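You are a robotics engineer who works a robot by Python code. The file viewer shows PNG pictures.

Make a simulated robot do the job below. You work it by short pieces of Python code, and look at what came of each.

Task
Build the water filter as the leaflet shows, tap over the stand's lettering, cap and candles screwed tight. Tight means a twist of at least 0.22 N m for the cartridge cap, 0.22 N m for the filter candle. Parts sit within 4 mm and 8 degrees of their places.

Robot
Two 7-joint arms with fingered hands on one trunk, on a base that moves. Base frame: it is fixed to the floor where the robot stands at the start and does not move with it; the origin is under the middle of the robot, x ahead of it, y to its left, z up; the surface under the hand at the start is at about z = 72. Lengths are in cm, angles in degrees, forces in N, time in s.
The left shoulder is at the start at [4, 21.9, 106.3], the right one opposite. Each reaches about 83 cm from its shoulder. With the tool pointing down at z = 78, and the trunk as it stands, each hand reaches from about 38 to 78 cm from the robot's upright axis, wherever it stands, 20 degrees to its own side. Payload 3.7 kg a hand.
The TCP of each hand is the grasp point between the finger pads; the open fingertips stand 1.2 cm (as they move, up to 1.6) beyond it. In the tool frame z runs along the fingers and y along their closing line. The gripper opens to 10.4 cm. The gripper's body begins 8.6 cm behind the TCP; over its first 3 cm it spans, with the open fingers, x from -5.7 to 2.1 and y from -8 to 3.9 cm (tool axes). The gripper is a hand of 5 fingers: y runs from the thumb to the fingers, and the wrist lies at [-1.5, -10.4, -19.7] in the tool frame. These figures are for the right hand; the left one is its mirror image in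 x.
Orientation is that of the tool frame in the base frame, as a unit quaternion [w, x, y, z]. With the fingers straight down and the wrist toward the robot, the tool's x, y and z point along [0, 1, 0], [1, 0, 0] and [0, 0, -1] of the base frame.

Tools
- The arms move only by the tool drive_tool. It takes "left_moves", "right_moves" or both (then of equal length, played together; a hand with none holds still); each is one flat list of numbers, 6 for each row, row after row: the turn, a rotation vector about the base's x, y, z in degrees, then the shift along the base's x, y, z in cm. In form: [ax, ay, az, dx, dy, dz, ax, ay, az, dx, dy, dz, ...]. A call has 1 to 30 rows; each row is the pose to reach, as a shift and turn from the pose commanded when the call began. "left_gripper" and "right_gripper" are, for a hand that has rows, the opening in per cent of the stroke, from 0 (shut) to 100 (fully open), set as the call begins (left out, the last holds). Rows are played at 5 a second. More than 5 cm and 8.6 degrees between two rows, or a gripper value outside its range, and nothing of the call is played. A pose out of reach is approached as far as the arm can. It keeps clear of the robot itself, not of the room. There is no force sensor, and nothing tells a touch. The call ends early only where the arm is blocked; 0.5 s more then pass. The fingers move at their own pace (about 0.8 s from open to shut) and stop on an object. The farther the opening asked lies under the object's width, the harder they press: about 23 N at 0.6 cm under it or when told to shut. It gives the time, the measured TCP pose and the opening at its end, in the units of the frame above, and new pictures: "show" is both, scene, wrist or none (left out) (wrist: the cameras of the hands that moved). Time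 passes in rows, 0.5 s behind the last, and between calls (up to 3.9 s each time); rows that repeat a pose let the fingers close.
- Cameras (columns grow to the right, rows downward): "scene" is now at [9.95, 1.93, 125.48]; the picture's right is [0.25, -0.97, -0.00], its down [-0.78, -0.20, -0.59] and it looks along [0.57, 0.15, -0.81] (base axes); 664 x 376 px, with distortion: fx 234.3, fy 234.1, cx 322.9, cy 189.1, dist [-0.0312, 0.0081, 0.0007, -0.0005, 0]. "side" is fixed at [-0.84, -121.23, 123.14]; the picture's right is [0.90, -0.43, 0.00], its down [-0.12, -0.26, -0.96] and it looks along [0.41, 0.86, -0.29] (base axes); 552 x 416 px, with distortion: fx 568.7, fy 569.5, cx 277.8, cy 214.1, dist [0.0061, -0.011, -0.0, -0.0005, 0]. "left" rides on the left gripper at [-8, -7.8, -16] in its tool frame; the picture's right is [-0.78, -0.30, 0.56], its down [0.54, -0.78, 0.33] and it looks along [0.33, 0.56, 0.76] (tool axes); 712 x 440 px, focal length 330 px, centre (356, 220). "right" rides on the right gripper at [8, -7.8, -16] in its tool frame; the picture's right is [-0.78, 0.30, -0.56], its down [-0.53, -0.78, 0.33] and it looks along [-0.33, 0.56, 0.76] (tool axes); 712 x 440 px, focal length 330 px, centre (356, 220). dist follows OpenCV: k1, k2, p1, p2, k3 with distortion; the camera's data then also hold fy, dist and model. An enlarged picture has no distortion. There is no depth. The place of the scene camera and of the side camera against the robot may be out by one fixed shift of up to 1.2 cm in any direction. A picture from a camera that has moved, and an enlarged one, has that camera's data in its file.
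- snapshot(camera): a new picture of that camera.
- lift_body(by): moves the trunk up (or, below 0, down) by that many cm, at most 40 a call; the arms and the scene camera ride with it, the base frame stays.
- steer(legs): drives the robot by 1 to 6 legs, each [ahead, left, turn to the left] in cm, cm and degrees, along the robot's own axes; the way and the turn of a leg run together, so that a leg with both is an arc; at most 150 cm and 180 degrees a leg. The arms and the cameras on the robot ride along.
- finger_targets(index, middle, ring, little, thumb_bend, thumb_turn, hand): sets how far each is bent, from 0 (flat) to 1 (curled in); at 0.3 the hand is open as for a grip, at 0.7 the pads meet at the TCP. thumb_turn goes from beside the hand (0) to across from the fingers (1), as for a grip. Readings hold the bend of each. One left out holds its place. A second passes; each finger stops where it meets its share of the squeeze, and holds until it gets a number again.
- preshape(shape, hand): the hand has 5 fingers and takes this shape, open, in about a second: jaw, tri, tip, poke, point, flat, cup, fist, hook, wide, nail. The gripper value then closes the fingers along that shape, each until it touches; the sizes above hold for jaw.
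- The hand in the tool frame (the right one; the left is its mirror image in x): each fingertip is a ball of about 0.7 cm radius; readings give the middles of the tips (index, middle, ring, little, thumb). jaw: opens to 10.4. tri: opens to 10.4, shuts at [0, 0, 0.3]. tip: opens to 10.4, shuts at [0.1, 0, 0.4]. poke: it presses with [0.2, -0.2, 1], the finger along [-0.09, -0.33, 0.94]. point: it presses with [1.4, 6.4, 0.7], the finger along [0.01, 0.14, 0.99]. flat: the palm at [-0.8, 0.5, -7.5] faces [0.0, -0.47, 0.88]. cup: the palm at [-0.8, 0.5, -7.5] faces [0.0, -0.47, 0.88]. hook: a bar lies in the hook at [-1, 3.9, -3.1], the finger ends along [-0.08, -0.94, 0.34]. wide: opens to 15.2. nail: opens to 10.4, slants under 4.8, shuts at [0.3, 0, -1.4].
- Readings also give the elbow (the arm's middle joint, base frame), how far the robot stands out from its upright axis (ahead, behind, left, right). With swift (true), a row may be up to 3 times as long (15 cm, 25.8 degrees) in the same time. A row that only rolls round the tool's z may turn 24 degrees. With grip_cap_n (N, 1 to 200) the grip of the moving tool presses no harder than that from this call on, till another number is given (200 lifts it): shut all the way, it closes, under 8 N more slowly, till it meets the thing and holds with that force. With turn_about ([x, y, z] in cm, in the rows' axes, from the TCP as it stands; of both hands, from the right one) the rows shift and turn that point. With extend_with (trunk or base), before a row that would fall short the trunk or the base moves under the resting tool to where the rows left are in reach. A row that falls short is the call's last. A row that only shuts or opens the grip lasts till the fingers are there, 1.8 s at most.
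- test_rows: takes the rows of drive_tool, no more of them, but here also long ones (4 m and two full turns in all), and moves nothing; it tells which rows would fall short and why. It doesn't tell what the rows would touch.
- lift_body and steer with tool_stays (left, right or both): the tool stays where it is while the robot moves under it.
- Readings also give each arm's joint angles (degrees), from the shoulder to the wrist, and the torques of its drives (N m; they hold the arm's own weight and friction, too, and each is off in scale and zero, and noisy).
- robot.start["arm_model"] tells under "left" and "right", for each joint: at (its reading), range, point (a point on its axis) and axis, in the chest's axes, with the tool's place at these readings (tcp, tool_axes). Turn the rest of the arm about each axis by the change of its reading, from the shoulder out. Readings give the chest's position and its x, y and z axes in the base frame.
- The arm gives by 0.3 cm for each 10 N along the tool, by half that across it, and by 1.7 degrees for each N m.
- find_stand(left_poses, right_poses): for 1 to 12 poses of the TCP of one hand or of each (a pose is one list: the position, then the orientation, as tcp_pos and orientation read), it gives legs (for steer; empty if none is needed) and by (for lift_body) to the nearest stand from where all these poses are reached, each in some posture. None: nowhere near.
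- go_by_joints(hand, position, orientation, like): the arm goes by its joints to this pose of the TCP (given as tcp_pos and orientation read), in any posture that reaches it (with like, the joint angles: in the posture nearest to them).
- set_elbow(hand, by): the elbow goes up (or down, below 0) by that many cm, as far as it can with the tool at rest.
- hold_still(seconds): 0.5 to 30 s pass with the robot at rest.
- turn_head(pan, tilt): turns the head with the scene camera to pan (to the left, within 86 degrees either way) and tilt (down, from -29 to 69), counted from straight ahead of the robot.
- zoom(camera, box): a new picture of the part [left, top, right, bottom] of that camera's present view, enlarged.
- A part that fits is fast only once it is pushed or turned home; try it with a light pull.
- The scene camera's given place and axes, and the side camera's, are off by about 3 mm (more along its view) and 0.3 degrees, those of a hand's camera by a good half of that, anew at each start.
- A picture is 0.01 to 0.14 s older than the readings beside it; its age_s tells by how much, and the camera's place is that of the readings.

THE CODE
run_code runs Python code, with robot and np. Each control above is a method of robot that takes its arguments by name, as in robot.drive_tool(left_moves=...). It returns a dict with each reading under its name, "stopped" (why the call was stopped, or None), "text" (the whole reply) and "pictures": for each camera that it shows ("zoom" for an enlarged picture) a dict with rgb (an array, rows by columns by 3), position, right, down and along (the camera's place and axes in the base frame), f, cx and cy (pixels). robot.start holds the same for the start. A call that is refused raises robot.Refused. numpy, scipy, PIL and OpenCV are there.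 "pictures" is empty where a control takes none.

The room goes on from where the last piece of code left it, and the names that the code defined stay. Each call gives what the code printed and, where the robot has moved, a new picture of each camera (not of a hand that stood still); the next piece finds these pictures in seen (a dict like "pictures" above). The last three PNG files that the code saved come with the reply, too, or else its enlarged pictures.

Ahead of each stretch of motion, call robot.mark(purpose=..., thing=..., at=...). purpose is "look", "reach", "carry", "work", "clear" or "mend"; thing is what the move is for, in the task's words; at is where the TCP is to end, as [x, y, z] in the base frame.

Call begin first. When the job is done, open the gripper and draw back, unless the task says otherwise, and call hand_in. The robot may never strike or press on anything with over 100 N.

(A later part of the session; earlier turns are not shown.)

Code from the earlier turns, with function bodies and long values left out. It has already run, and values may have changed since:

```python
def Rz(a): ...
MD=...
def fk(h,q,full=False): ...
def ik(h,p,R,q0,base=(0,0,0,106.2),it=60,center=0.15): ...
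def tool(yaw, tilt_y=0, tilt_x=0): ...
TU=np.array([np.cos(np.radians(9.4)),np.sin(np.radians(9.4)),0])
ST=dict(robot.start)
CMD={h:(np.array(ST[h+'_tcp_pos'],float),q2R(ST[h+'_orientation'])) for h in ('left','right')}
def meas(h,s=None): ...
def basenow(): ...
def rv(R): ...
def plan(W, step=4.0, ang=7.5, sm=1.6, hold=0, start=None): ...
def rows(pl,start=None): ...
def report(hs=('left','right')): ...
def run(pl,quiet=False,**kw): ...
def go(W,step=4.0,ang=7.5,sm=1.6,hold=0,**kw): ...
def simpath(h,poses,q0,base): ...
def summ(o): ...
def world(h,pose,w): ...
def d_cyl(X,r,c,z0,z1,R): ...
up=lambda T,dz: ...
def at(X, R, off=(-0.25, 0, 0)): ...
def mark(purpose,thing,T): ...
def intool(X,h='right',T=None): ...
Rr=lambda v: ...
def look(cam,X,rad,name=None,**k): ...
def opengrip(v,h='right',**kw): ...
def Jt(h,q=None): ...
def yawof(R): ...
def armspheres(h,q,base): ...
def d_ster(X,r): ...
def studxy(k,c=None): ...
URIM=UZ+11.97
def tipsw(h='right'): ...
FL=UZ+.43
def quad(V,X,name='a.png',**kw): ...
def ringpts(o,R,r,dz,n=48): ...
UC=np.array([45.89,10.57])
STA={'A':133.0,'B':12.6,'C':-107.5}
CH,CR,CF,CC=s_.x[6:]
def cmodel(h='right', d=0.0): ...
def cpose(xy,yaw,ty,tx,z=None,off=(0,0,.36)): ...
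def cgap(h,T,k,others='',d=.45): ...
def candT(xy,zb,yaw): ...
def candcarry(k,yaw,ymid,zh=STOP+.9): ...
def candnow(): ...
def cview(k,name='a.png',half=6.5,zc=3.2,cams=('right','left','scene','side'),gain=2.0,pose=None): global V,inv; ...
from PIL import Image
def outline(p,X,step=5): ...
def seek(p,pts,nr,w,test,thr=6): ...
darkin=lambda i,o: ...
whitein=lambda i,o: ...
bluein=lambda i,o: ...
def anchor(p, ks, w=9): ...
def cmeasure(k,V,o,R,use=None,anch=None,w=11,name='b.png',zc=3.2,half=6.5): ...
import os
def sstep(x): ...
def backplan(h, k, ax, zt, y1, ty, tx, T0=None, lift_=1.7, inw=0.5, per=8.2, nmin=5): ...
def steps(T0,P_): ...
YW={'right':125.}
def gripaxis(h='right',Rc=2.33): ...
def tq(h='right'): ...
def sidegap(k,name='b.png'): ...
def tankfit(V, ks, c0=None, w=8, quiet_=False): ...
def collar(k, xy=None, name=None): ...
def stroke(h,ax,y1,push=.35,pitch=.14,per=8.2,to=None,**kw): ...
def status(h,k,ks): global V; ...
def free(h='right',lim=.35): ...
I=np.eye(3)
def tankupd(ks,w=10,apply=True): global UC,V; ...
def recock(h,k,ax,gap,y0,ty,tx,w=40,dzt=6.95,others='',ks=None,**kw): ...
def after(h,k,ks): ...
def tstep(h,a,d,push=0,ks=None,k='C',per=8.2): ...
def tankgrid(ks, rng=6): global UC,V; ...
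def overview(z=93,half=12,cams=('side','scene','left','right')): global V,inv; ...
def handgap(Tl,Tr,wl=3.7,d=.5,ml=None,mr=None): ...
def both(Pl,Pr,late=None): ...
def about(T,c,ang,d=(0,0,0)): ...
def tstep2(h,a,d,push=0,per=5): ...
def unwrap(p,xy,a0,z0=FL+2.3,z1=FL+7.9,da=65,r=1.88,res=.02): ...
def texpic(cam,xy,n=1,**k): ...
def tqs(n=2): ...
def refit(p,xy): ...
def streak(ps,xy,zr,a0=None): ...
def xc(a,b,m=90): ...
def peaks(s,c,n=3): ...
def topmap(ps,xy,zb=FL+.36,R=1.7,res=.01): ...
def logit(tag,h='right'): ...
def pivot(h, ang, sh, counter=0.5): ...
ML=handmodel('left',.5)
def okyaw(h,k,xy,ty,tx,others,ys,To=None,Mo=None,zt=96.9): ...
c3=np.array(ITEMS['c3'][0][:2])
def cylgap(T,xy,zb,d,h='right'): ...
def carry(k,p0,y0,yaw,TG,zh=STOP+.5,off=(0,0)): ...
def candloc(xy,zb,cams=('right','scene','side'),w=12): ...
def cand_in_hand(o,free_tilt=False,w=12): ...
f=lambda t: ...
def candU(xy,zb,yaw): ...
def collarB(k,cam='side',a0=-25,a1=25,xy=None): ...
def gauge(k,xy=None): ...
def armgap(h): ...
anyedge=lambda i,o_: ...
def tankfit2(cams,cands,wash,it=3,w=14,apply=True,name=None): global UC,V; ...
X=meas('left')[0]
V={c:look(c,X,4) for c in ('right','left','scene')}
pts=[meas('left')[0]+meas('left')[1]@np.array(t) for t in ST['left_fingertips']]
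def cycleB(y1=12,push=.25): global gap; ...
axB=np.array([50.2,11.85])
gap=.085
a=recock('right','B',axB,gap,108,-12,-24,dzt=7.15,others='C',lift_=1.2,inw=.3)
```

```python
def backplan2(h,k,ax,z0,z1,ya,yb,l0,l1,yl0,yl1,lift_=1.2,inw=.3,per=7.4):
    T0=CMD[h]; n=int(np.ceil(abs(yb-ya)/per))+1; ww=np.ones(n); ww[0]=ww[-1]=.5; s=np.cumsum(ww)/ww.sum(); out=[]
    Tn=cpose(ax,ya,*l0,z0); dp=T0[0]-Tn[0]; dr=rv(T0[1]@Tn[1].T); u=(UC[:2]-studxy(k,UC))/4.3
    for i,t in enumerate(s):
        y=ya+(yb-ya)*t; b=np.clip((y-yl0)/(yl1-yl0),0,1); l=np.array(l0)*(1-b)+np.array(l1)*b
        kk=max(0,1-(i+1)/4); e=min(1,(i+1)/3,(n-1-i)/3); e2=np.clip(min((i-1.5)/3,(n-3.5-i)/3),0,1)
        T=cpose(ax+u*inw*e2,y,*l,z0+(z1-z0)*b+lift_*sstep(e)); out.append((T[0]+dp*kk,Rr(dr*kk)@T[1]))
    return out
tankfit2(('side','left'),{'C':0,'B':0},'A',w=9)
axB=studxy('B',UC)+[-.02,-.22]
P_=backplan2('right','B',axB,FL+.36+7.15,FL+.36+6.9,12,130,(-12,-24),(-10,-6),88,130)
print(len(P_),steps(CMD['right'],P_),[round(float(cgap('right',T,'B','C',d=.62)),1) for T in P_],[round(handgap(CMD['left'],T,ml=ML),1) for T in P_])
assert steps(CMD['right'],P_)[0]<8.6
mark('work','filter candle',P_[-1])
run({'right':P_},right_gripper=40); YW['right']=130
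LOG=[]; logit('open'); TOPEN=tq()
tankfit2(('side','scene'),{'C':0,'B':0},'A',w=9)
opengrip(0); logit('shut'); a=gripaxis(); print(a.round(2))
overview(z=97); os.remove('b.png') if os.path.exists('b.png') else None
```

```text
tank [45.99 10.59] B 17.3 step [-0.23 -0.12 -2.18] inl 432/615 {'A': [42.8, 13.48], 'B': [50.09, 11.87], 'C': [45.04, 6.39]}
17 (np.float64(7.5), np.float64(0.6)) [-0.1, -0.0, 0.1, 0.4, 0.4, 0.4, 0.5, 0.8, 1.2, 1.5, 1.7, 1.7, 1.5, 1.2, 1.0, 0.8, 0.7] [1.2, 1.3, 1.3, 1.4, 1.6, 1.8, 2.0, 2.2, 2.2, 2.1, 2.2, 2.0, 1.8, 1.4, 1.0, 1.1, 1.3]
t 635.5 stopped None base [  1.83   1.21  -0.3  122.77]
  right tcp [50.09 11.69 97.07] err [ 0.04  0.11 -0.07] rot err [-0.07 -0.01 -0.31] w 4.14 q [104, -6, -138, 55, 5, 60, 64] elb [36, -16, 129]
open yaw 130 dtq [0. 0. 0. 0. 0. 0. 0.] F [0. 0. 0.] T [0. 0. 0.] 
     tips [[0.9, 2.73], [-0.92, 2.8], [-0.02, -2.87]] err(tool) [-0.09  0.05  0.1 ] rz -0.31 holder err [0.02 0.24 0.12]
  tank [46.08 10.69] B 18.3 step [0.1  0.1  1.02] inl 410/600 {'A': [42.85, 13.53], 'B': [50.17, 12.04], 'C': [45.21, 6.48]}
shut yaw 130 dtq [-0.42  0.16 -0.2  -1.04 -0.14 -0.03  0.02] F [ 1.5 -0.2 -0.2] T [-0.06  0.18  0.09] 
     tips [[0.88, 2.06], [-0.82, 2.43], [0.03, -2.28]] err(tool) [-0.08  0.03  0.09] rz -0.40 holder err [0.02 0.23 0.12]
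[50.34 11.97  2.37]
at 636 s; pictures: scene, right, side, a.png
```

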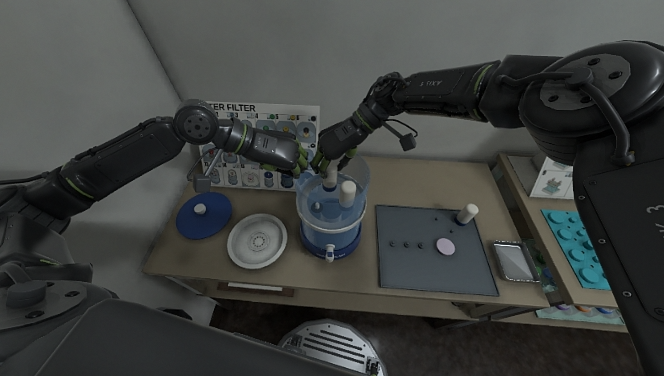

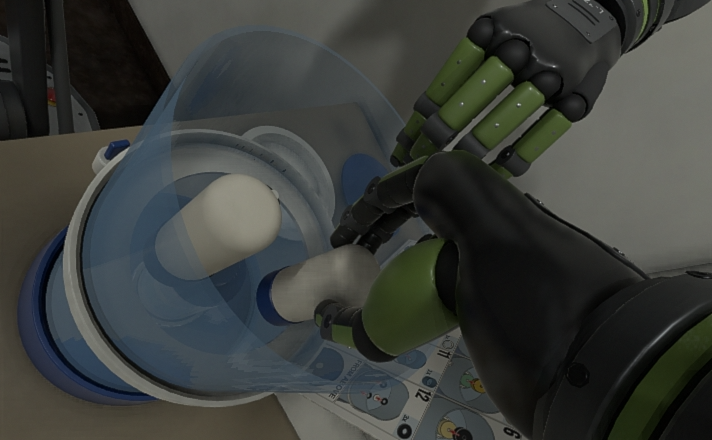

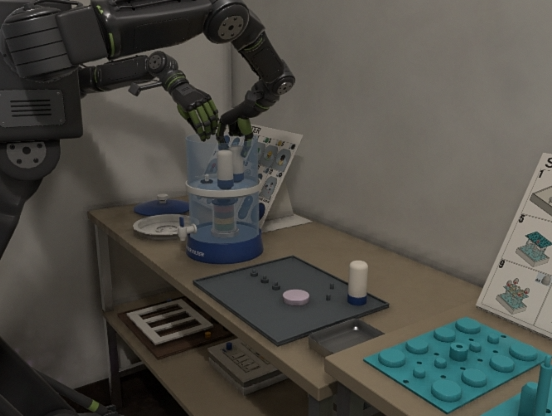

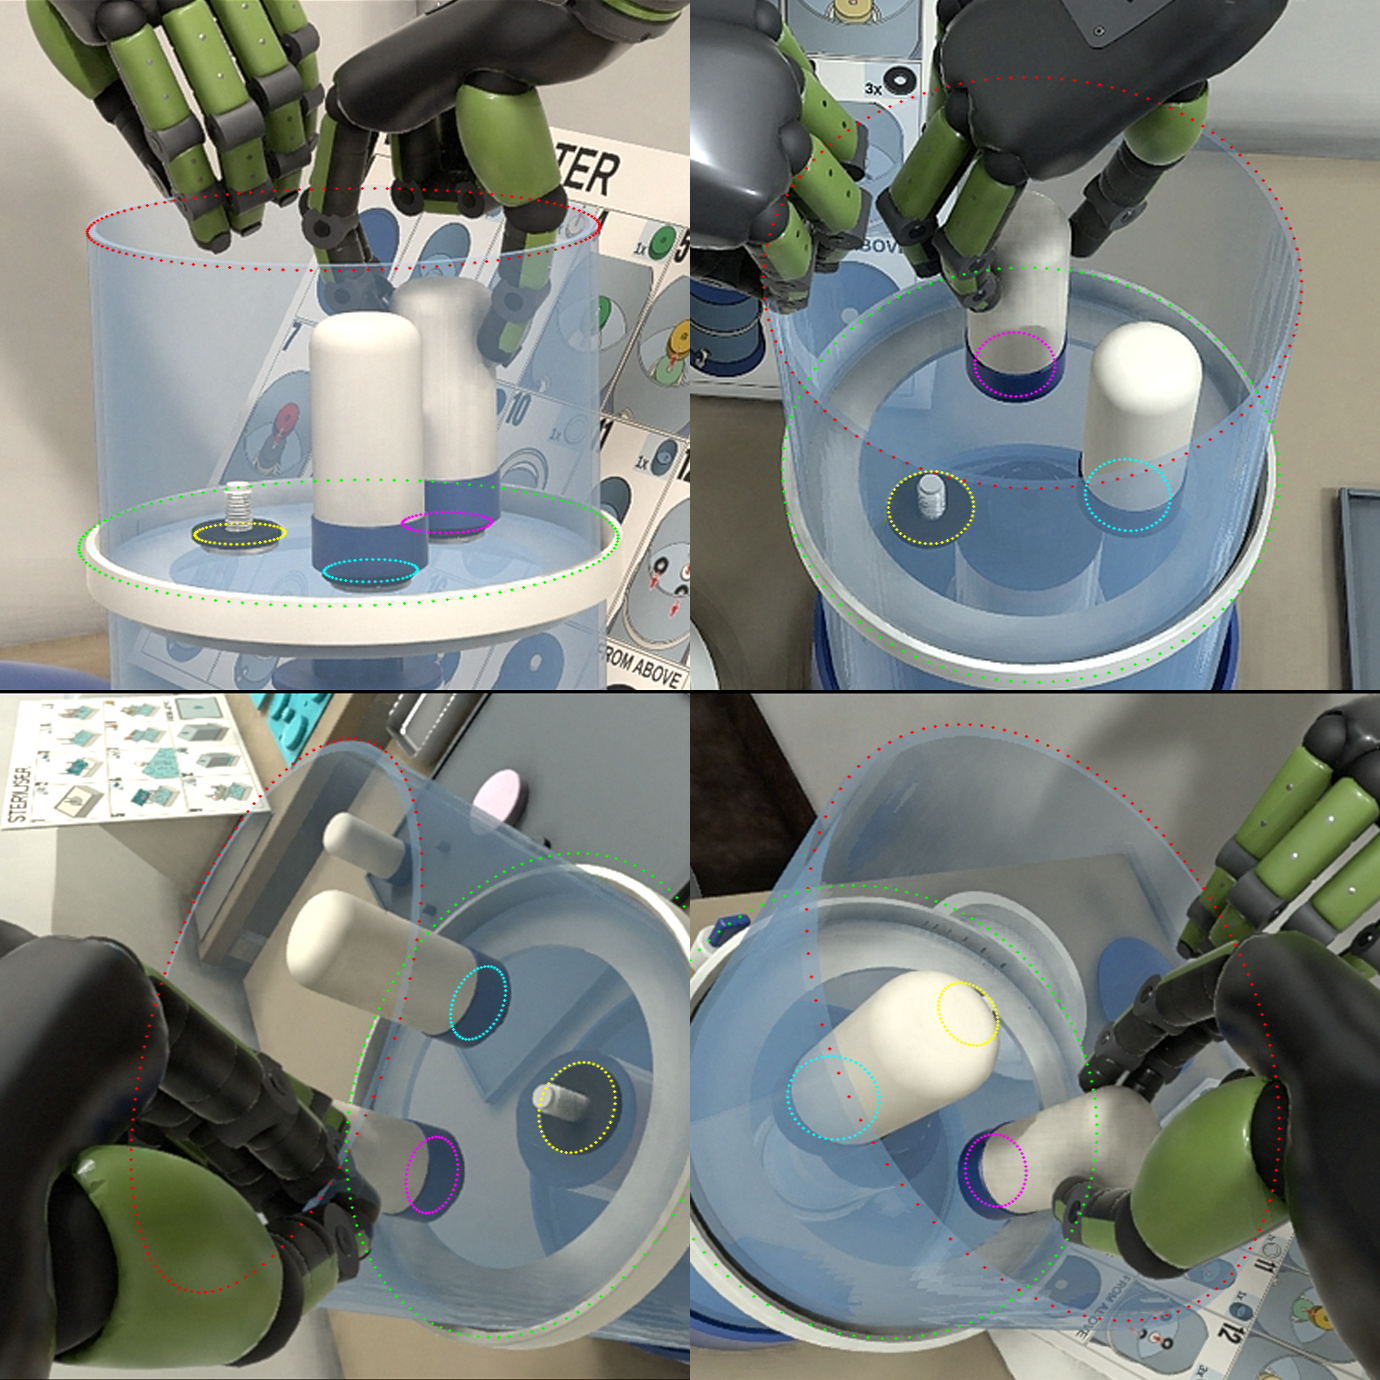

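```python
mark('work','filter candle',cpose(a[:2],105,-10,-6,FL+7.2))
for i in range(3):
    stroke('right',a,YW['right']-8,push=.1 if i==0 else 0,per=8,quiet=True); logit('twist')
    if ST['right_fingertips'][4][0]<-.28: break
if ST['right_fingertips'][4][0]<-.28:
    pivot('right',6,.45,counter=.6); logit('pivot')
report(['right']); print(Jt('right').round(3))
tankfit2(('side','scene'),{'C':0,'B':0},'A',w=9); overview(z=97)
```

```text
twist yaw 122 dtq [-0.76 -0.88  1.01 -0.81  0.05 -0.52  0.04] F [ 1.8  3.5 -1.5] T [-0.19  0.1  -0.04] 
     tips [[0.91, 1.88], [-0.78, 2.38], [-0.36, -2.15]] err(tool) [ 0.1   0.02 -0.2 ] rz 0.07 holder err [0.07 0.23 0.12]
pivot yaw 116 dtq [-0.11  0.36  1.1  -2.73 -0.15 -1.74  0.05] F [ 6.4  5.  -2.3] T [-0.25  0.08 -0.29] 
     tips [[0.94, 1.83], [-0.74, 2.39], [-0.41, -2.2]] err(tool) [ 0.24  0.08 -0.17] rz 0.94 holder err [0.09 0.27 0.2 ]
t 638.3 stopped None base [  1.73   1.08  -0.3  122.91]
  right tcp [50.08 11.82 97.17] err [-0.27 -0.07  0.13] rot err [-0.01  0.05  0.94] w 2.69 q [105, -1, -134, 67, 0, 45, 75] elb [36, -19, 130]
[[ 0.26 -0.    0.44 -0.01 -1.    0.  ]
 [ 0.32 -0.36  0.09  0.26 -0.   -0.97]
 [-0.09  0.36  0.31  0.97  0.01  0.26]
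 [-0.44  0.03 -0.15 -0.2   0.69  0.69]
 [-0.06  0.12  0.09  0.54  0.67 -0.51]
 [-0.21 -0.06  0.01 -0.19  0.69  0.69]
 [-0.04 -0.01  0.   -0.19  0.67 -0.72]]
  tank [46.36 10.73] B 20.3 step [0.27 0.04 1.92] inl 410/589 {'A': [43.03, 13.45], 'B': [50.39, 12.22], 'C': [45.62, 6.49]}
at 638 s; pictures: scene, right, side, a.png
```

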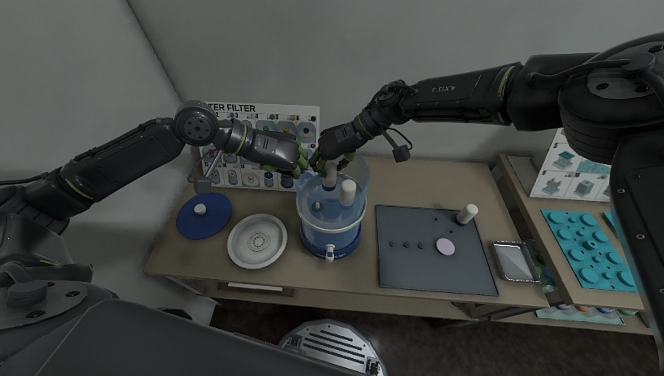

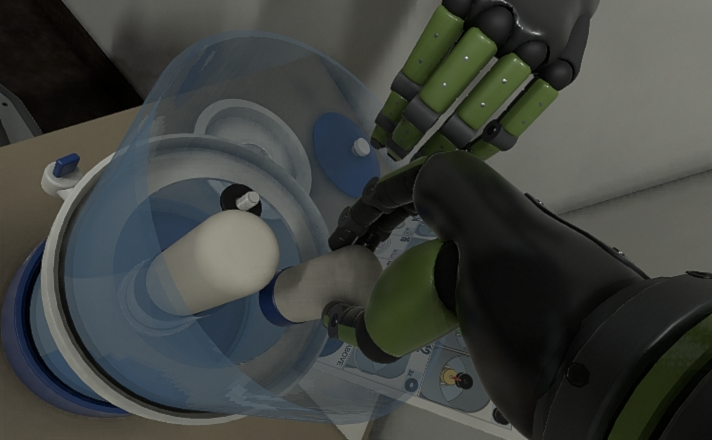

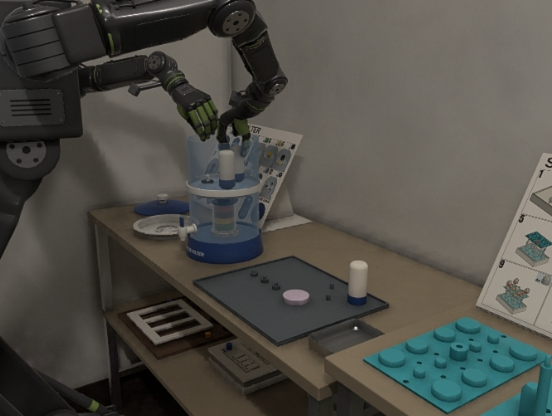

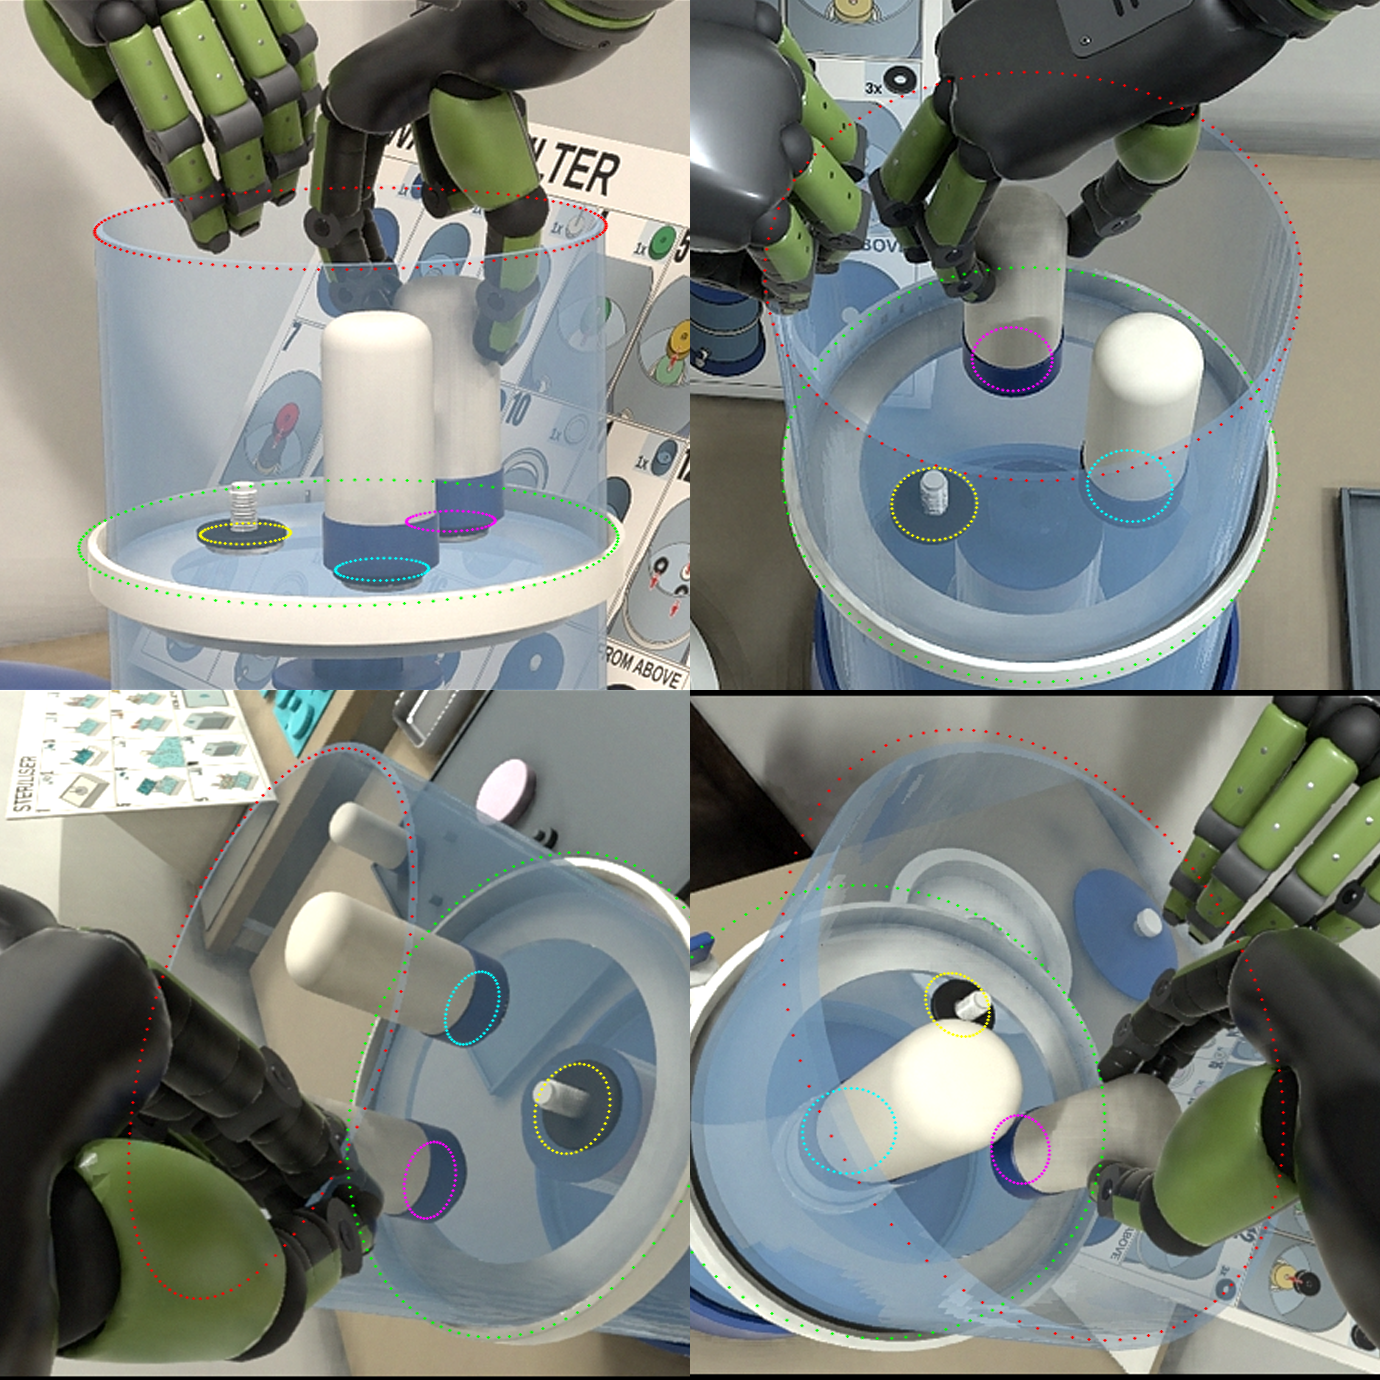

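```python
def free(h='right',lim=.35): return ST[h+'_fingertips'][4][0]>-lim
sA=studxy('A',UC)
def gl(h,ty,tx,ys,zt,d): return [round(float(cgap(h,cpose(sA,y,ty,tx,zt),'A','BC',d=d)),1) for y in ys]
ys=list(range(70,-41,-10)); print(ys)
for ty,tx in ((0,6),(-3,6),(0,10),(3,6),(-6,8)): print('R',ty,tx,gl('right',ty,tx,ys,97.45,.1),gl('right',ty,tx,(0,-10,-20,-30),97.45,.62))
ys=list(range(60,-146,-15)); print(ys)
for ty,tx in ((8,10),(8,12),(6,10)): print('L',ty,tx,gl('left',ty,tx,ys,96.85,.1),gl('left',ty,tx,(55,45,35,-110,-120,-130),96.85,.62))
o=simpath('left',[cpose(sA,y,8,10,97) for y in range(-100,61,8)],ST['left_joint angles'],basenow())
for y,x in list(zip(range(-100,61,8),o))[::2]: print(y,x[0].round().astype(int).tolist(),round(x[1],2),round(x[2]),x[3].round())
print(MD['left']['rng'].round().tolist())
Image.new('RGB',(8,8)).save('n.png')
```

```text
[70, 60, 50, 40, 30, 20, 10, 0, -10, -20, -30, -40]
R 0 6 [0.2, 0.6, 1.0, 1.5, 1.5, 1.2, 0.9, 0.6, 0.5, 0.3, 0.3, 0.2] [0.3, 0.1, -0.0, -0.1]
R -3 6 [0.1, 0.5, 0.9, 1.3, 1.4, 1.0, 0.8, 0.6, 0.4, 0.3, 0.2, 0.2] [0.3, 0.1, -0.0, -0.1]
R 0 10 [0.1, 0.4, 0.8, 1.3, 1.6, 1.1, 0.7, 0.7, 0.7, 0.6, 0.5, 0.5] [0.3, 0.3, 0.2, 0.1]
R 3 6 [0.3, 0.7, 1.1, 1.6, 1.6, 1.2, 0.9, 0.7, 0.5, 0.4, 0.3, 0.2] [0.4, 0.2, 0.0, -0.1]
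R -6 8 [-0.1, 0.2, 0.6, 1.0, 1.3, 1.0, 0.8, 0.6, 0.5, 0.4, 0.3, 0.4] [0.3, 0.1, 0.0, -0.0]
[60, 45, 30, 15, 0, -15, -30, -45, -60, -75, -90, -105, -120, -135]
L 8 10 [-0.1, 0.0, 0.3, 0.7, 0.8, 0.4, 0.5, 0.4, 0.5, 0.4, 0.6, 1.2, 0.7, -0.0] [-0.0, 0.0, 0.2, 1.1, 0.6, 0.1]
L 8 12 [-0.1, -0.1, 0.2, 0.7, 0.7, 0.2, 0.5, 0.5, 0.6, 0.2, 0.5, 1.3, 0.6, -0.1] [-0.1, -0.1, 0.1, 1.0, 0.5, 0.0]
L 6 10 [-0.2, -0.2, 0.1, 0.5, 0.8, 0.4, 0.5, 0.4, 0.5, 0.3, 0.6, 1.3, 0.8, 0.1] [-0.2, -0.2, -0.0, 1.2, 0.7, 0.2]
-100 [60, 45, -60, 112, 84, -79, -42] 0.0 32 [ 27.  44. 112.]
-84 [64, 48, -67, 117, 78, -73, -22] 0.0 27 [ 27.  45. 114.]
-68 [67, 49, -71, 120, 70, -71, -1] 0.0 24 [ 27.  46. 115.]
-52 [70, 48, -75, 123, 61, -74, 21] 0.0 21 [ 27.  45. 116.]
-36 [74, 46, -80, 125, 56, -79, 41] 0.0 19 [ 28.  44. 117.]
-20 [79, 43, -87, 125, 54, -85, 61] 0.0 19 [ 30.  43. 118.]
-4 [86, 39, -95, 123, 56, -89, 80] 0.0 21 [ 32.  41. 121.]
12 [92, 34, -102, 121, 61, -92, 99] 0.0 23 [ 33.  39. 124.]
28 [97, 30, -107, 117, 68, -94, 115] 0.0 21 [ 34.  37. 126.]
44 [100, 26, -110, 113, 77, -95, 129] 0.0 20 [ 35.  35. 128.]
60 [102, 23, -113, 108, 85, -96, 141] 0.0 19 [ 35.  34. 129.]
[[-66.0, 170.0], [-23.0, 147.0], [-147.0, 147.0], [2.0, 144.0], [-164.0, 164.0], [-115.0, 115.0], [-172.0, 172.0]]
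at 638 s; pictures: n.png
```

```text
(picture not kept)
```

```python
y0=45; Rg=tool(y0,2,7); TG=at(np.r_[c3,72.72+7.05],Rg,(0,0,.36))
T0=CMD['right']; Tc=cpose(studxy('B',UC)+[0,-.25],116,-10,-6,97.0)
W=[(Tc[0]+[0,0,1.5],Tc[1],1.3),(Tc[0]+[.3,-.5,7],Tc[1]),(np.r_[55,-12,101.],tool(80,-4,0)),up(TG,9),up(TG,3.0)+(2.5,)]
pl=plan({'right':W},step=4.2); print(len(pl['right']),[round(float(cgap('right',T,'B','C',d=.8)),1) for T in pl['right'][:7]],[round(handgap(CMD['left'],T,ml=ML,d=.8),1) for T in pl['right'][:7]])
r=robot.test_rows(**rows(pl)); print(r['text'][:300]); assert 'every row is in reach' in r['text']
mark('reach','filter candle',TG)
run(pl,right_gripper=45)
o=np.r_[c3,72.72]; dpk=cand_in_hand(o); o2=o+np.r_[dpk,0]; V=candloc(c3,72.72)
inv=quad(V,o+[0,0,5.5],half=6,gain=2.0,gam=.9,circles=[ringpts(o2,I,CC,0),ringpts(o2,I,CR,7.63)],pts=tipsw()); print(ST['right_fingertips'])
```

```text
18 [1.0, 1.5, 1.8, 1.8, 1.7, 0.9, 2.4] [1.1, 0.9, 0.6, 2.4, 6.1, 10.1, 14.3]
every row is in reach
right fingertips at the last pose, as now bent (base frame): [[60.1, -29.1, 82.6], [61.7, -29.9, 82.4], [61.7, -32.8, 89.5], [62.5, -33.7, 90.0], [58.3, -32.9, 83.1]]
t 642.9 stopped None base [  1.84   0.96  -0.3  122.99]
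  right tcp [ 59.6  -31.32  83.3 ] err [ 0.06 -0.16  0.17] rot err [ 0.21 -0.28 -0.24] w 4.73 q [83, 41, -121, 55, -41, 38, 124] elb [30, -41, 119]
candle against the hand [-0.07  0.  ] 192 181
[[0.86, 3.01, 0.39], [-0.81, 3.06, 0.34], [-2.51, -0.72, -5.6], [-3.71, -0.81, -6.18], [-0.02, -3.23, 0.24]]
at 643 s; pictures: scene, right, side, a.png
```

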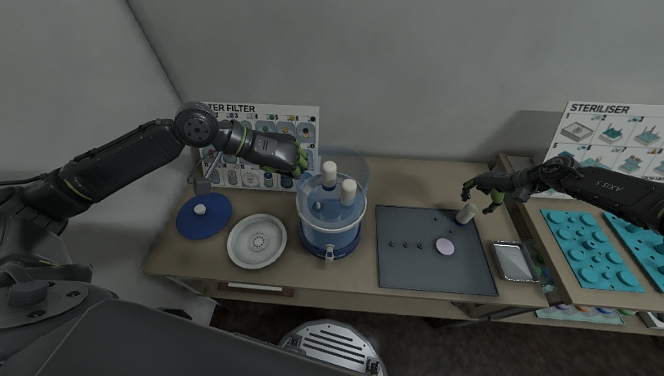

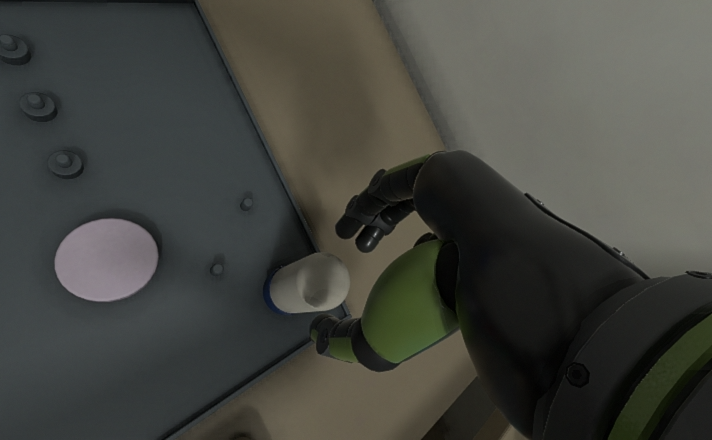

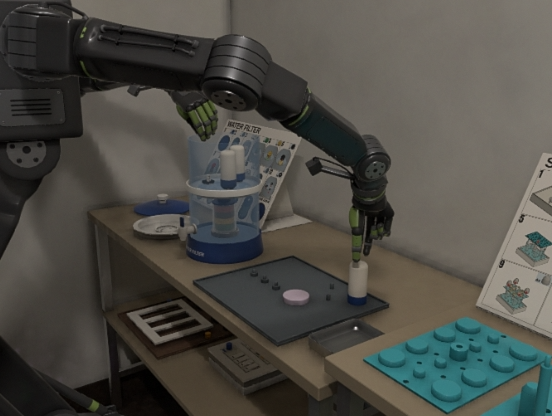

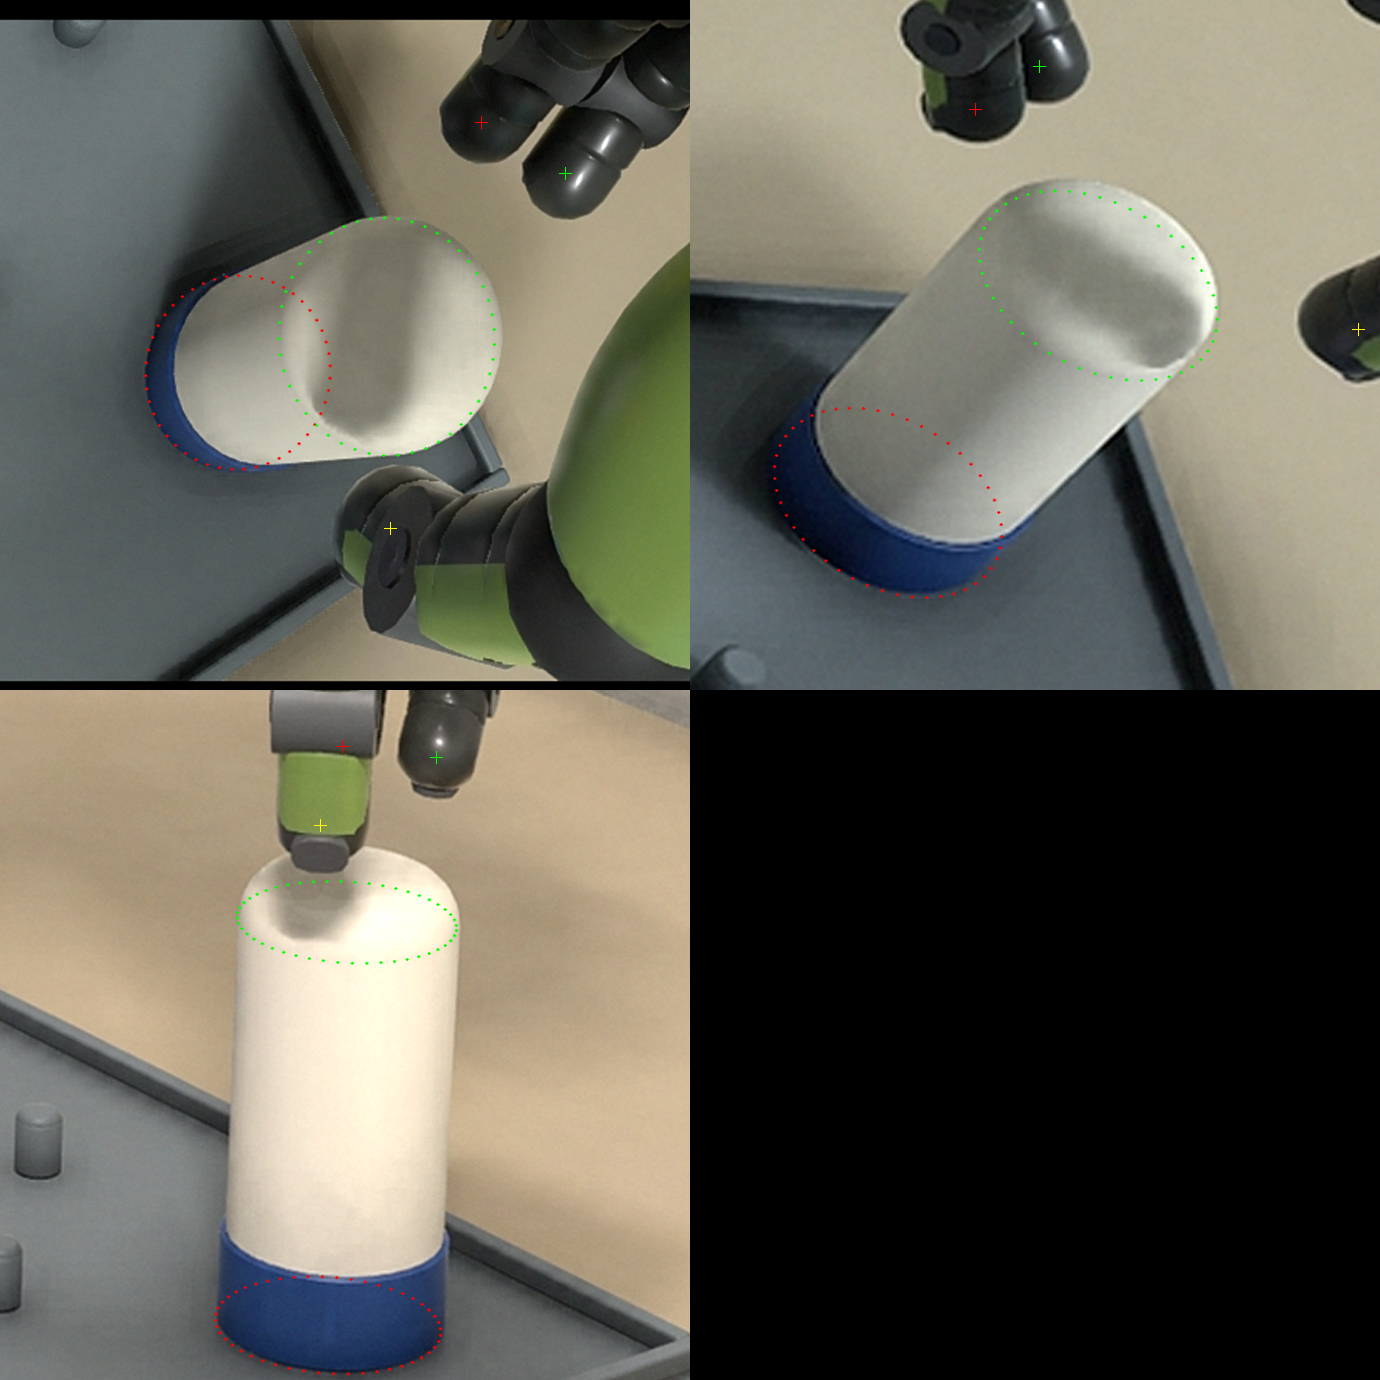

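```python
TG=(TG[0]+np.r_[dpk,0],TG[1]); cb=intool(o2,T=TG); Rcand=Rg.T
tankfit2(('side','scene'),{'C':0,'B':0},'A',w=9); sA=studxy('A',UC)
def carryA(yaw,zh):
    p0=o2[:2]; f=lambda t:y0+(yaw-y0)*t
    return [up(TG,1.6)+(1.2,),candT(p0,83.0,f(.08)),candT(p0*.8+sA*.2,97,f(.35)),candT(p0*.52+sA*.48,103.0,f(.62)),candT(sA,103.0,f(.95)),candT(sA,zh,f(1))+(3.,)]
for yaw in (50,):
    L=[TG]+[w[:2] for w in carryA(yaw,90.4)]+[candT(sA,90.4,y) for y in (30,15,0,-10)]
    r=robot.test_rows(**rows({'right':L})); print(yaw,r['text'][:900])
    pl=plan({'right':L},step=4.0)['right']; o=simpath('right',pl,ST['right_joint angles'],basenow()); print(summ(o))
    for T,x in list(zip(pl,o))[::3]+[(pl[-1],o[-1])]: print(T[0].round(),round(yawof(T[1])),x[0].round().astype(int).tolist(),round(x[1],2),x[3].round())
Image.new('RGB',(8,8)).save('n.png')
```

```text
tank [46.51 10.51] B 21.8 step [ 0.15 -0.21  1.58] inl 477/661 {'A': [43.11, 13.15], 'B': [50.5, 12.11], 'C': [45.89, 6.26]}
50 right hand would fall short: row 7, 8, 9, 10, 11 (row 7: the arm would meet the robot's body; short by 10.8 cm and 0.0 degrees; another posture of the arm reaches the last pose; with extend_with the robot looks for a place from which the rows are in reach)
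right fingertips at the last pose, as now bent (base frame): [[46.2, 13.6, 97.0], [46.0, 11.9, 97.0], [42.6, 10.5, 103.3], [42.4, 9.4, 103.9], [40.0, 13.8, 97.9]]
err 1.96 margin 0 elbow 52..101 v -48..-12 z>115
[ 60. -31.  82.] 45 [76, 42, -108, 52, -53, 41, 127] 0.0 [ 30. -41. 116.]
[ 59. -31.  89.] 45 [78, 48, -95, 63, -69, 50, 140] 0.0 [ 28. -43. 118.]
[ 57. -26.  99.] 46 [88, 52, -93, 80, -78, 58, 158] 0.0 [ 27. -45. 122.]
[ 54. -18. 107.] 47 [115, 45, -119, 91, -66, 50, 171] 0.0 [ 27. -42. 132.]
[ 51.  -7. 110.] 48 [139, 20, -147, 99, -31, 30, 165] 0.0 [ 26. -31. 145.]
[ 47.   3. 110.] 49 [145, 0, -147, 101, -11, 22, 164] 0.0 [ 25. -20. 148.]
[ 43.  13. 109.] 50 [150, -20, -147, 97, 17, 20, 154] 0.0 [ 22.  -9. 148.]
[43. 13. 99.] 48 [134, -21, -147, 98, -6, 5, 172] 0.58 [ 28.  -9. 142.]
[43. 13. 98.] 28 [101, 2, -109, 99, 67, -59, 81] 0.0 [ 37. -20. 128.]
[43. 13. 98.] 6 [89, 0, -97, 97, 58, -83, 96] 0.0 [ 37. -19. 122.]
[43. 13. 98.] -10 [91, -5, -99, 94, 62, -89, 112] 0.0 [ 37. -17. 123.]
[43. 13. 98.] -10 [91, -5, -99, 94, 62, -89, 112] 0.0 [ 37. -17. 123.]
at 643 s; pictures: scene, side, n.png
```

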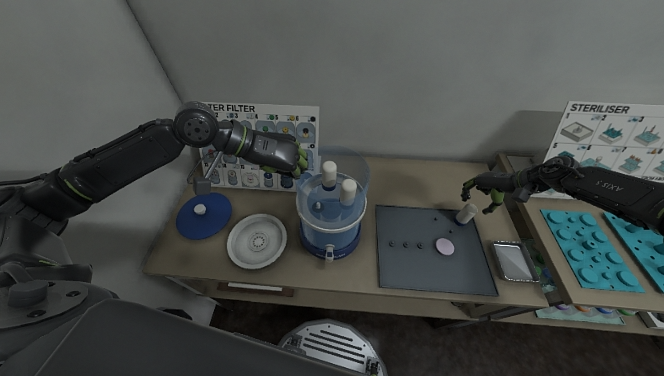

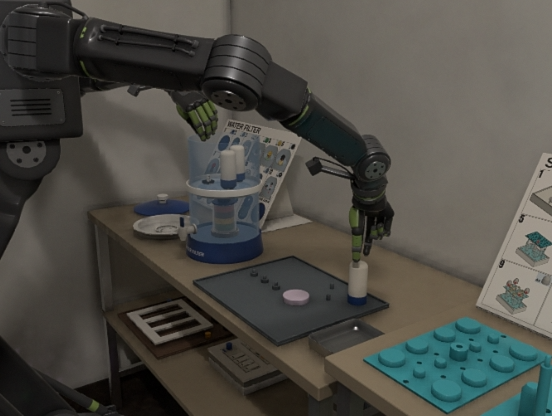

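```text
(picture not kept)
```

```python
b=basenow()
def fkw(h,q):
    p,R,pt,ax=fk(h,q,True); Rb=Rz(b[2]); return Rb@p+[b[0],b[1],b[3]],Rb@R
for zs in (80,84):
  Ts=candT(o2[:2],zs,46); qs=simpath('right',plan({'right':[TG,Ts]},step=3)['right'],ST['right_joint angles'],b)[-1][0]
  for pe in ((54,-16,100),(52,-12,103),(50,-8,103.5)):
    Te=candT(np.array(pe[:2]),pe[2],48); qe,e,m,el=ik('right',*Te,[75,30,-88,95,70,-50,20],b,it=100)
    out=[]
    for t in np.linspace(0,1,11):
        q=qs*(1-t)+qe*t; T=fkw('right',q); X,r=world('right',T,3); Xa,ra=armspheres('right',q,b); Xc=np.array([T[0]+T[1]@(cb+Rcand[:,2]*z) for z in (0,4,8)]); X=np.vstack([X,Xa,Xc]); r=np.r_[r,ra,[2]*3]
        out.append((d_cyl(X,r,UC[:2],60,URIM,9.5),(81.4-X@TU-r).min(),d_ster(X,r),Xc[:,2].min(),np.degrees(np.arccos((T[1]@Rcand)[2,2]))))
    out=np.array(out); print(zs,pe,qs.round(),qe.round(),'tank %.1f wall %.1f ster %.1f zmin %.1f tilt %.0f'%(*out[:,:4].min(0),out[:,4].max()))
Image.new('RGB',(8,8)).save('n.png')
```

```text
code247:12: RuntimeWarning: invalid value encountered in arccos
  out.append((d_cyl(X,r,UC[:2],60,URIM,9.5),(81.4-X@TU-r).min(),d_ster(X,r),Xc[:,2].min(),np.degrees(np.arccos((T[1]@Rcand)[2,2]))))
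80 (54, -16, 100) [ 73.  47. -90.  60. -71.  51. 137.] [ 86.  46. -74.  93.  90. -73.  -2.] tank 16.1 wall 2.7 ster 20.8 zmin 80.0 tilt nan
80 (52, -12, 103) [ 73.  47. -90.  60. -71.  51. 137.] [ 91.  43. -77.  97.  91. -74.   7.] tank 11.8 wall 2.6 ster 20.8 zmin 80.0 tilt nan
80 (50, -8, 103.5) [ 73.  47. -90.  60. -71.  51. 137.] [ 93.  39. -78. 101.  89. -74.  15.] tank 7.7 wall 3.0 ster 20.8 zmin 80.0 tilt nan
84 (54, -16, 100) [ 77.  49. -89.  64. -73.  55. 141.] [ 86.  46. -74.  93.  90. -73.  -2.] tank 16.1 wall 3.0 ster 21.6 zmin 84.0 tilt nan
84 (52, -12, 103) [ 77.  49. -89.  64. -73.  55. 141.] [ 91.  43. -77.  97.  91. -74.   7.] tank 11.8 wall 3.1 ster 21.6 zmin 84.0 tilt nan
84 (50, -8, 103.5) [ 77.  49. -89.  64. -73.  55. 141.] [ 93.  39. -78. 101.  89. -74.  15.] tank 7.7 wall 3.7 ster 21.6 zmin 84.0 tilt nan
at 643 s; pictures: n.png
```

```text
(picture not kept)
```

```python
def jpath(qs,qe):
    out=[]; A=fkw('right',qs)[0]; B=fkw('right',qe)[0]
    for t in np.linspace(0,1,11):
        q=qs*(1-t)+qe*t; T=fkw('right',q); X,r=world('right',T,3); Xa,ra=armspheres('right',q,b); Xc=np.array([T[0]+T[1]@(cb+Rcand[:,2]*z) for z in (0,4,8)]); X=np.vstack([X,Xa,Xc]); r=np.r_[r,ra,[2]*3]
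        out.append((d_cyl(X,r,UC[:2],60,URIM,9.5),(81.4-X@TU-r).min(),d_ster(X,r),Xc[:,2].min(),np.degrees(np.arccos(np.clip((T[1]@Rcand)[2,2],-1,1))),np.linalg.norm(T[0]-(A*(1-t)+B*t))))
    out=np.array(out); return 'tank %.1f wall %.1f ster %.1f zmin %.1f tilt %.0f off line %.1f'%(*out[:,:4].min(0),out[:,4].max(),out[:,5].max())
for ty,tx in ((2,7),(-5,-10),(-12,-15),(-20,-15),(-20,-25),(-12,-28)):
    Ts=(np.array([58,-28,92.]),tool(45,ty,tx)); qs=simpath('right',plan({'right':[TG,up(TG,2),Ts]},step=3)['right'],ST['right_joint angles'],b)[-1][0]
    for pe,le in (((54,-18,103),(ty,tx)),((52,-14,107),(ty/2,tx/2))):
        Te=(np.array(pe,float),tool(47,*le)); qe,e,m,el=ik('right',*Te,[80,42,-95,90,65,-25,10],b,it=100,center=0.)
        print((ty,tx),pe,qs.round().astype(int).tolist(),qe.round().astype(int).tolist(),jpath(qs,qe))
Image.new('RGB',(8,8)).save('n.png')
```

```text
(2, 7) (54, -18, 103) [79, 51, -92, 73, -77, 52, 151] [97, 49, -99, 93, 99, -57, -5] tank 17.0 wall 6.9 ster 25.1 zmin 84.6 tilt 53 off line 21.4
(2, 7) (52, -14, 107) [79, 51, -92, 73, -77, 52, 151] [100, 49, -95, 102, 95, -57, 6] tank 13.5 wall 7.9 ster 25.1 zmin 84.6 tilt 56 off line 22.1
(-5, -10) (54, -18, 103) [74, 61, -92, 85, -73, 29, 142] [91, 60, -96, 107, 85, -38, -1] tank 17.3 wall 13.4 ster 25.4 zmin 85.0 tilt 50 off line 13.5
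(-5, -10) (52, -14, 107) [74, 61, -92, 85, -73, 29, 142] [97, 55, -94, 109, 86, -49, 9] tank 13.3 wall 11.7 ster 25.4 zmin 85.0 tilt 53 off line 16.4
(-12, -15) (54, -18, 103) [72, 64, -92, 90, -79, 20, 142] [88, 63, -95, 112, 70, -33, 6] tank 17.1 wall 15.7 ster 24.9 zmin 85.3 tilt 50 off line 10.6
(-12, -15) (52, -14, 107) [72, 64, -92, 90, -79, 20, 142] [96, 56, -93, 112, 80, -48, 12] tank 13.5 wall 13.0 ster 24.9 zmin 85.3 tilt 53 off line 14.5
(-20, -15) (54, -18, 103) [47, 62, -61, 95, -108, 27, 153] [86, 63, -94, 116, 55, -35, 13] tank 16.5 wall 15.9 ster 24.1 zmin 85.6 tilt 59 off line 13.6
(-20, -15) (52, -14, 107) [47, 62, -61, 95, -108, 27, 153] [95, 56, -92, 114, 74, -49, 15] tank 13.9 wall 13.2 ster 24.1 zmin 85.6 tilt 62 off line 17.3
(-20, -25) (54, -18, 103) [59, 66, -83, 93, -56, 9, 107] [80, 68, -92, 117, 49, -22, 14] tank 16.9 wall 18.7 ster 24.8 zmin 86.2 tilt 49 off line 5.5
(-20, -25) (52, -14, 107) [59, 66, -83, 93, -56, 9, 107] [93, 59, -92, 116, 71, -43, 15] tank 13.6 wall 15.2 ster 24.8 zmin 86.2 tilt 52 off line 10.6
(-12, -28) (54, -18, 103) [51, 65, -71, 87, -41, 18, 96] [83, 68, -97, 113, 69, -14, 2] tank 17.3 wall 18.4 ster 25.7 zmin 86.1 tilt 50 off line 6.2
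(-12, -28) (52, -14, 107) [51, 65, -71, 87, -41, 18, 96] [92, 60, -92, 115, 76, -40, 12] tank 13.1 wall 14.8 ster 25.7 zmin 86.1 tilt 52 off line 11.1
at 643 s; pictures: n.png
```

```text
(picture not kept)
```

```python
go({'right':[TG+(1.5,)]},sm=1.0)
d=cand_in_hand(o2); assert np.linalg.norm(d)<.4
opengrip(0); print(ST['right_fingertips'],ST['right_gripper_width'],gripaxis().round(2),o2); report(['right'])
d=cand_in_hand(o2); o2=o2+np.r_[d,0]; cb=intool(o2); Rcand=Rg.T
V=candloc(c3,72.72); inv=quad(V,o2+[0,0,4.5],half=6,gain=2.0,gam=.9,circles=[ringpts(o2,I,CC,0),ringpts(o2,I,CR,7.63)],pts=tipsw())
```

```text
t 644.1 stopped None base [  1.88   0.96  -0.3  122.99]
  right tcp [ 59.6  -31.11  80.01] err [ 0.14  0.05 -0.12] rot err [ 0.11 -0.23 -0.13] w 4.73 q [78, 39, -118, 49, -40, 37, 120] elb [30, -40, 117]
candle against the hand [-0.03 -0.19] 199 117
[[0.9, 2.08, 0.49], [-0.93, 2.26, 0.23], [-2.5, -0.71, -5.77], [-3.54, -0.87, -6.23], [0.06, -2.5, 0.28]] 3.28 [ 59.56 -31.41   2.42] [ 59.42 -31.18  72.72]
t 645.4 stopped None base [  1.86   0.97  -0.3  122.99]
  right tcp [ 59.57 -31.12  80.04] err [ 0.11  0.04 -0.09] rot err [ 0.11 -0.23 -0.13] w 3.28 q [78, 39, -118, 50, -40, 37, 120] elb [30, -39, 117]
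candle against the hand [ 0.05 -0.15] 199 88
at 645 s; pictures: scene, right, side, a.png
```

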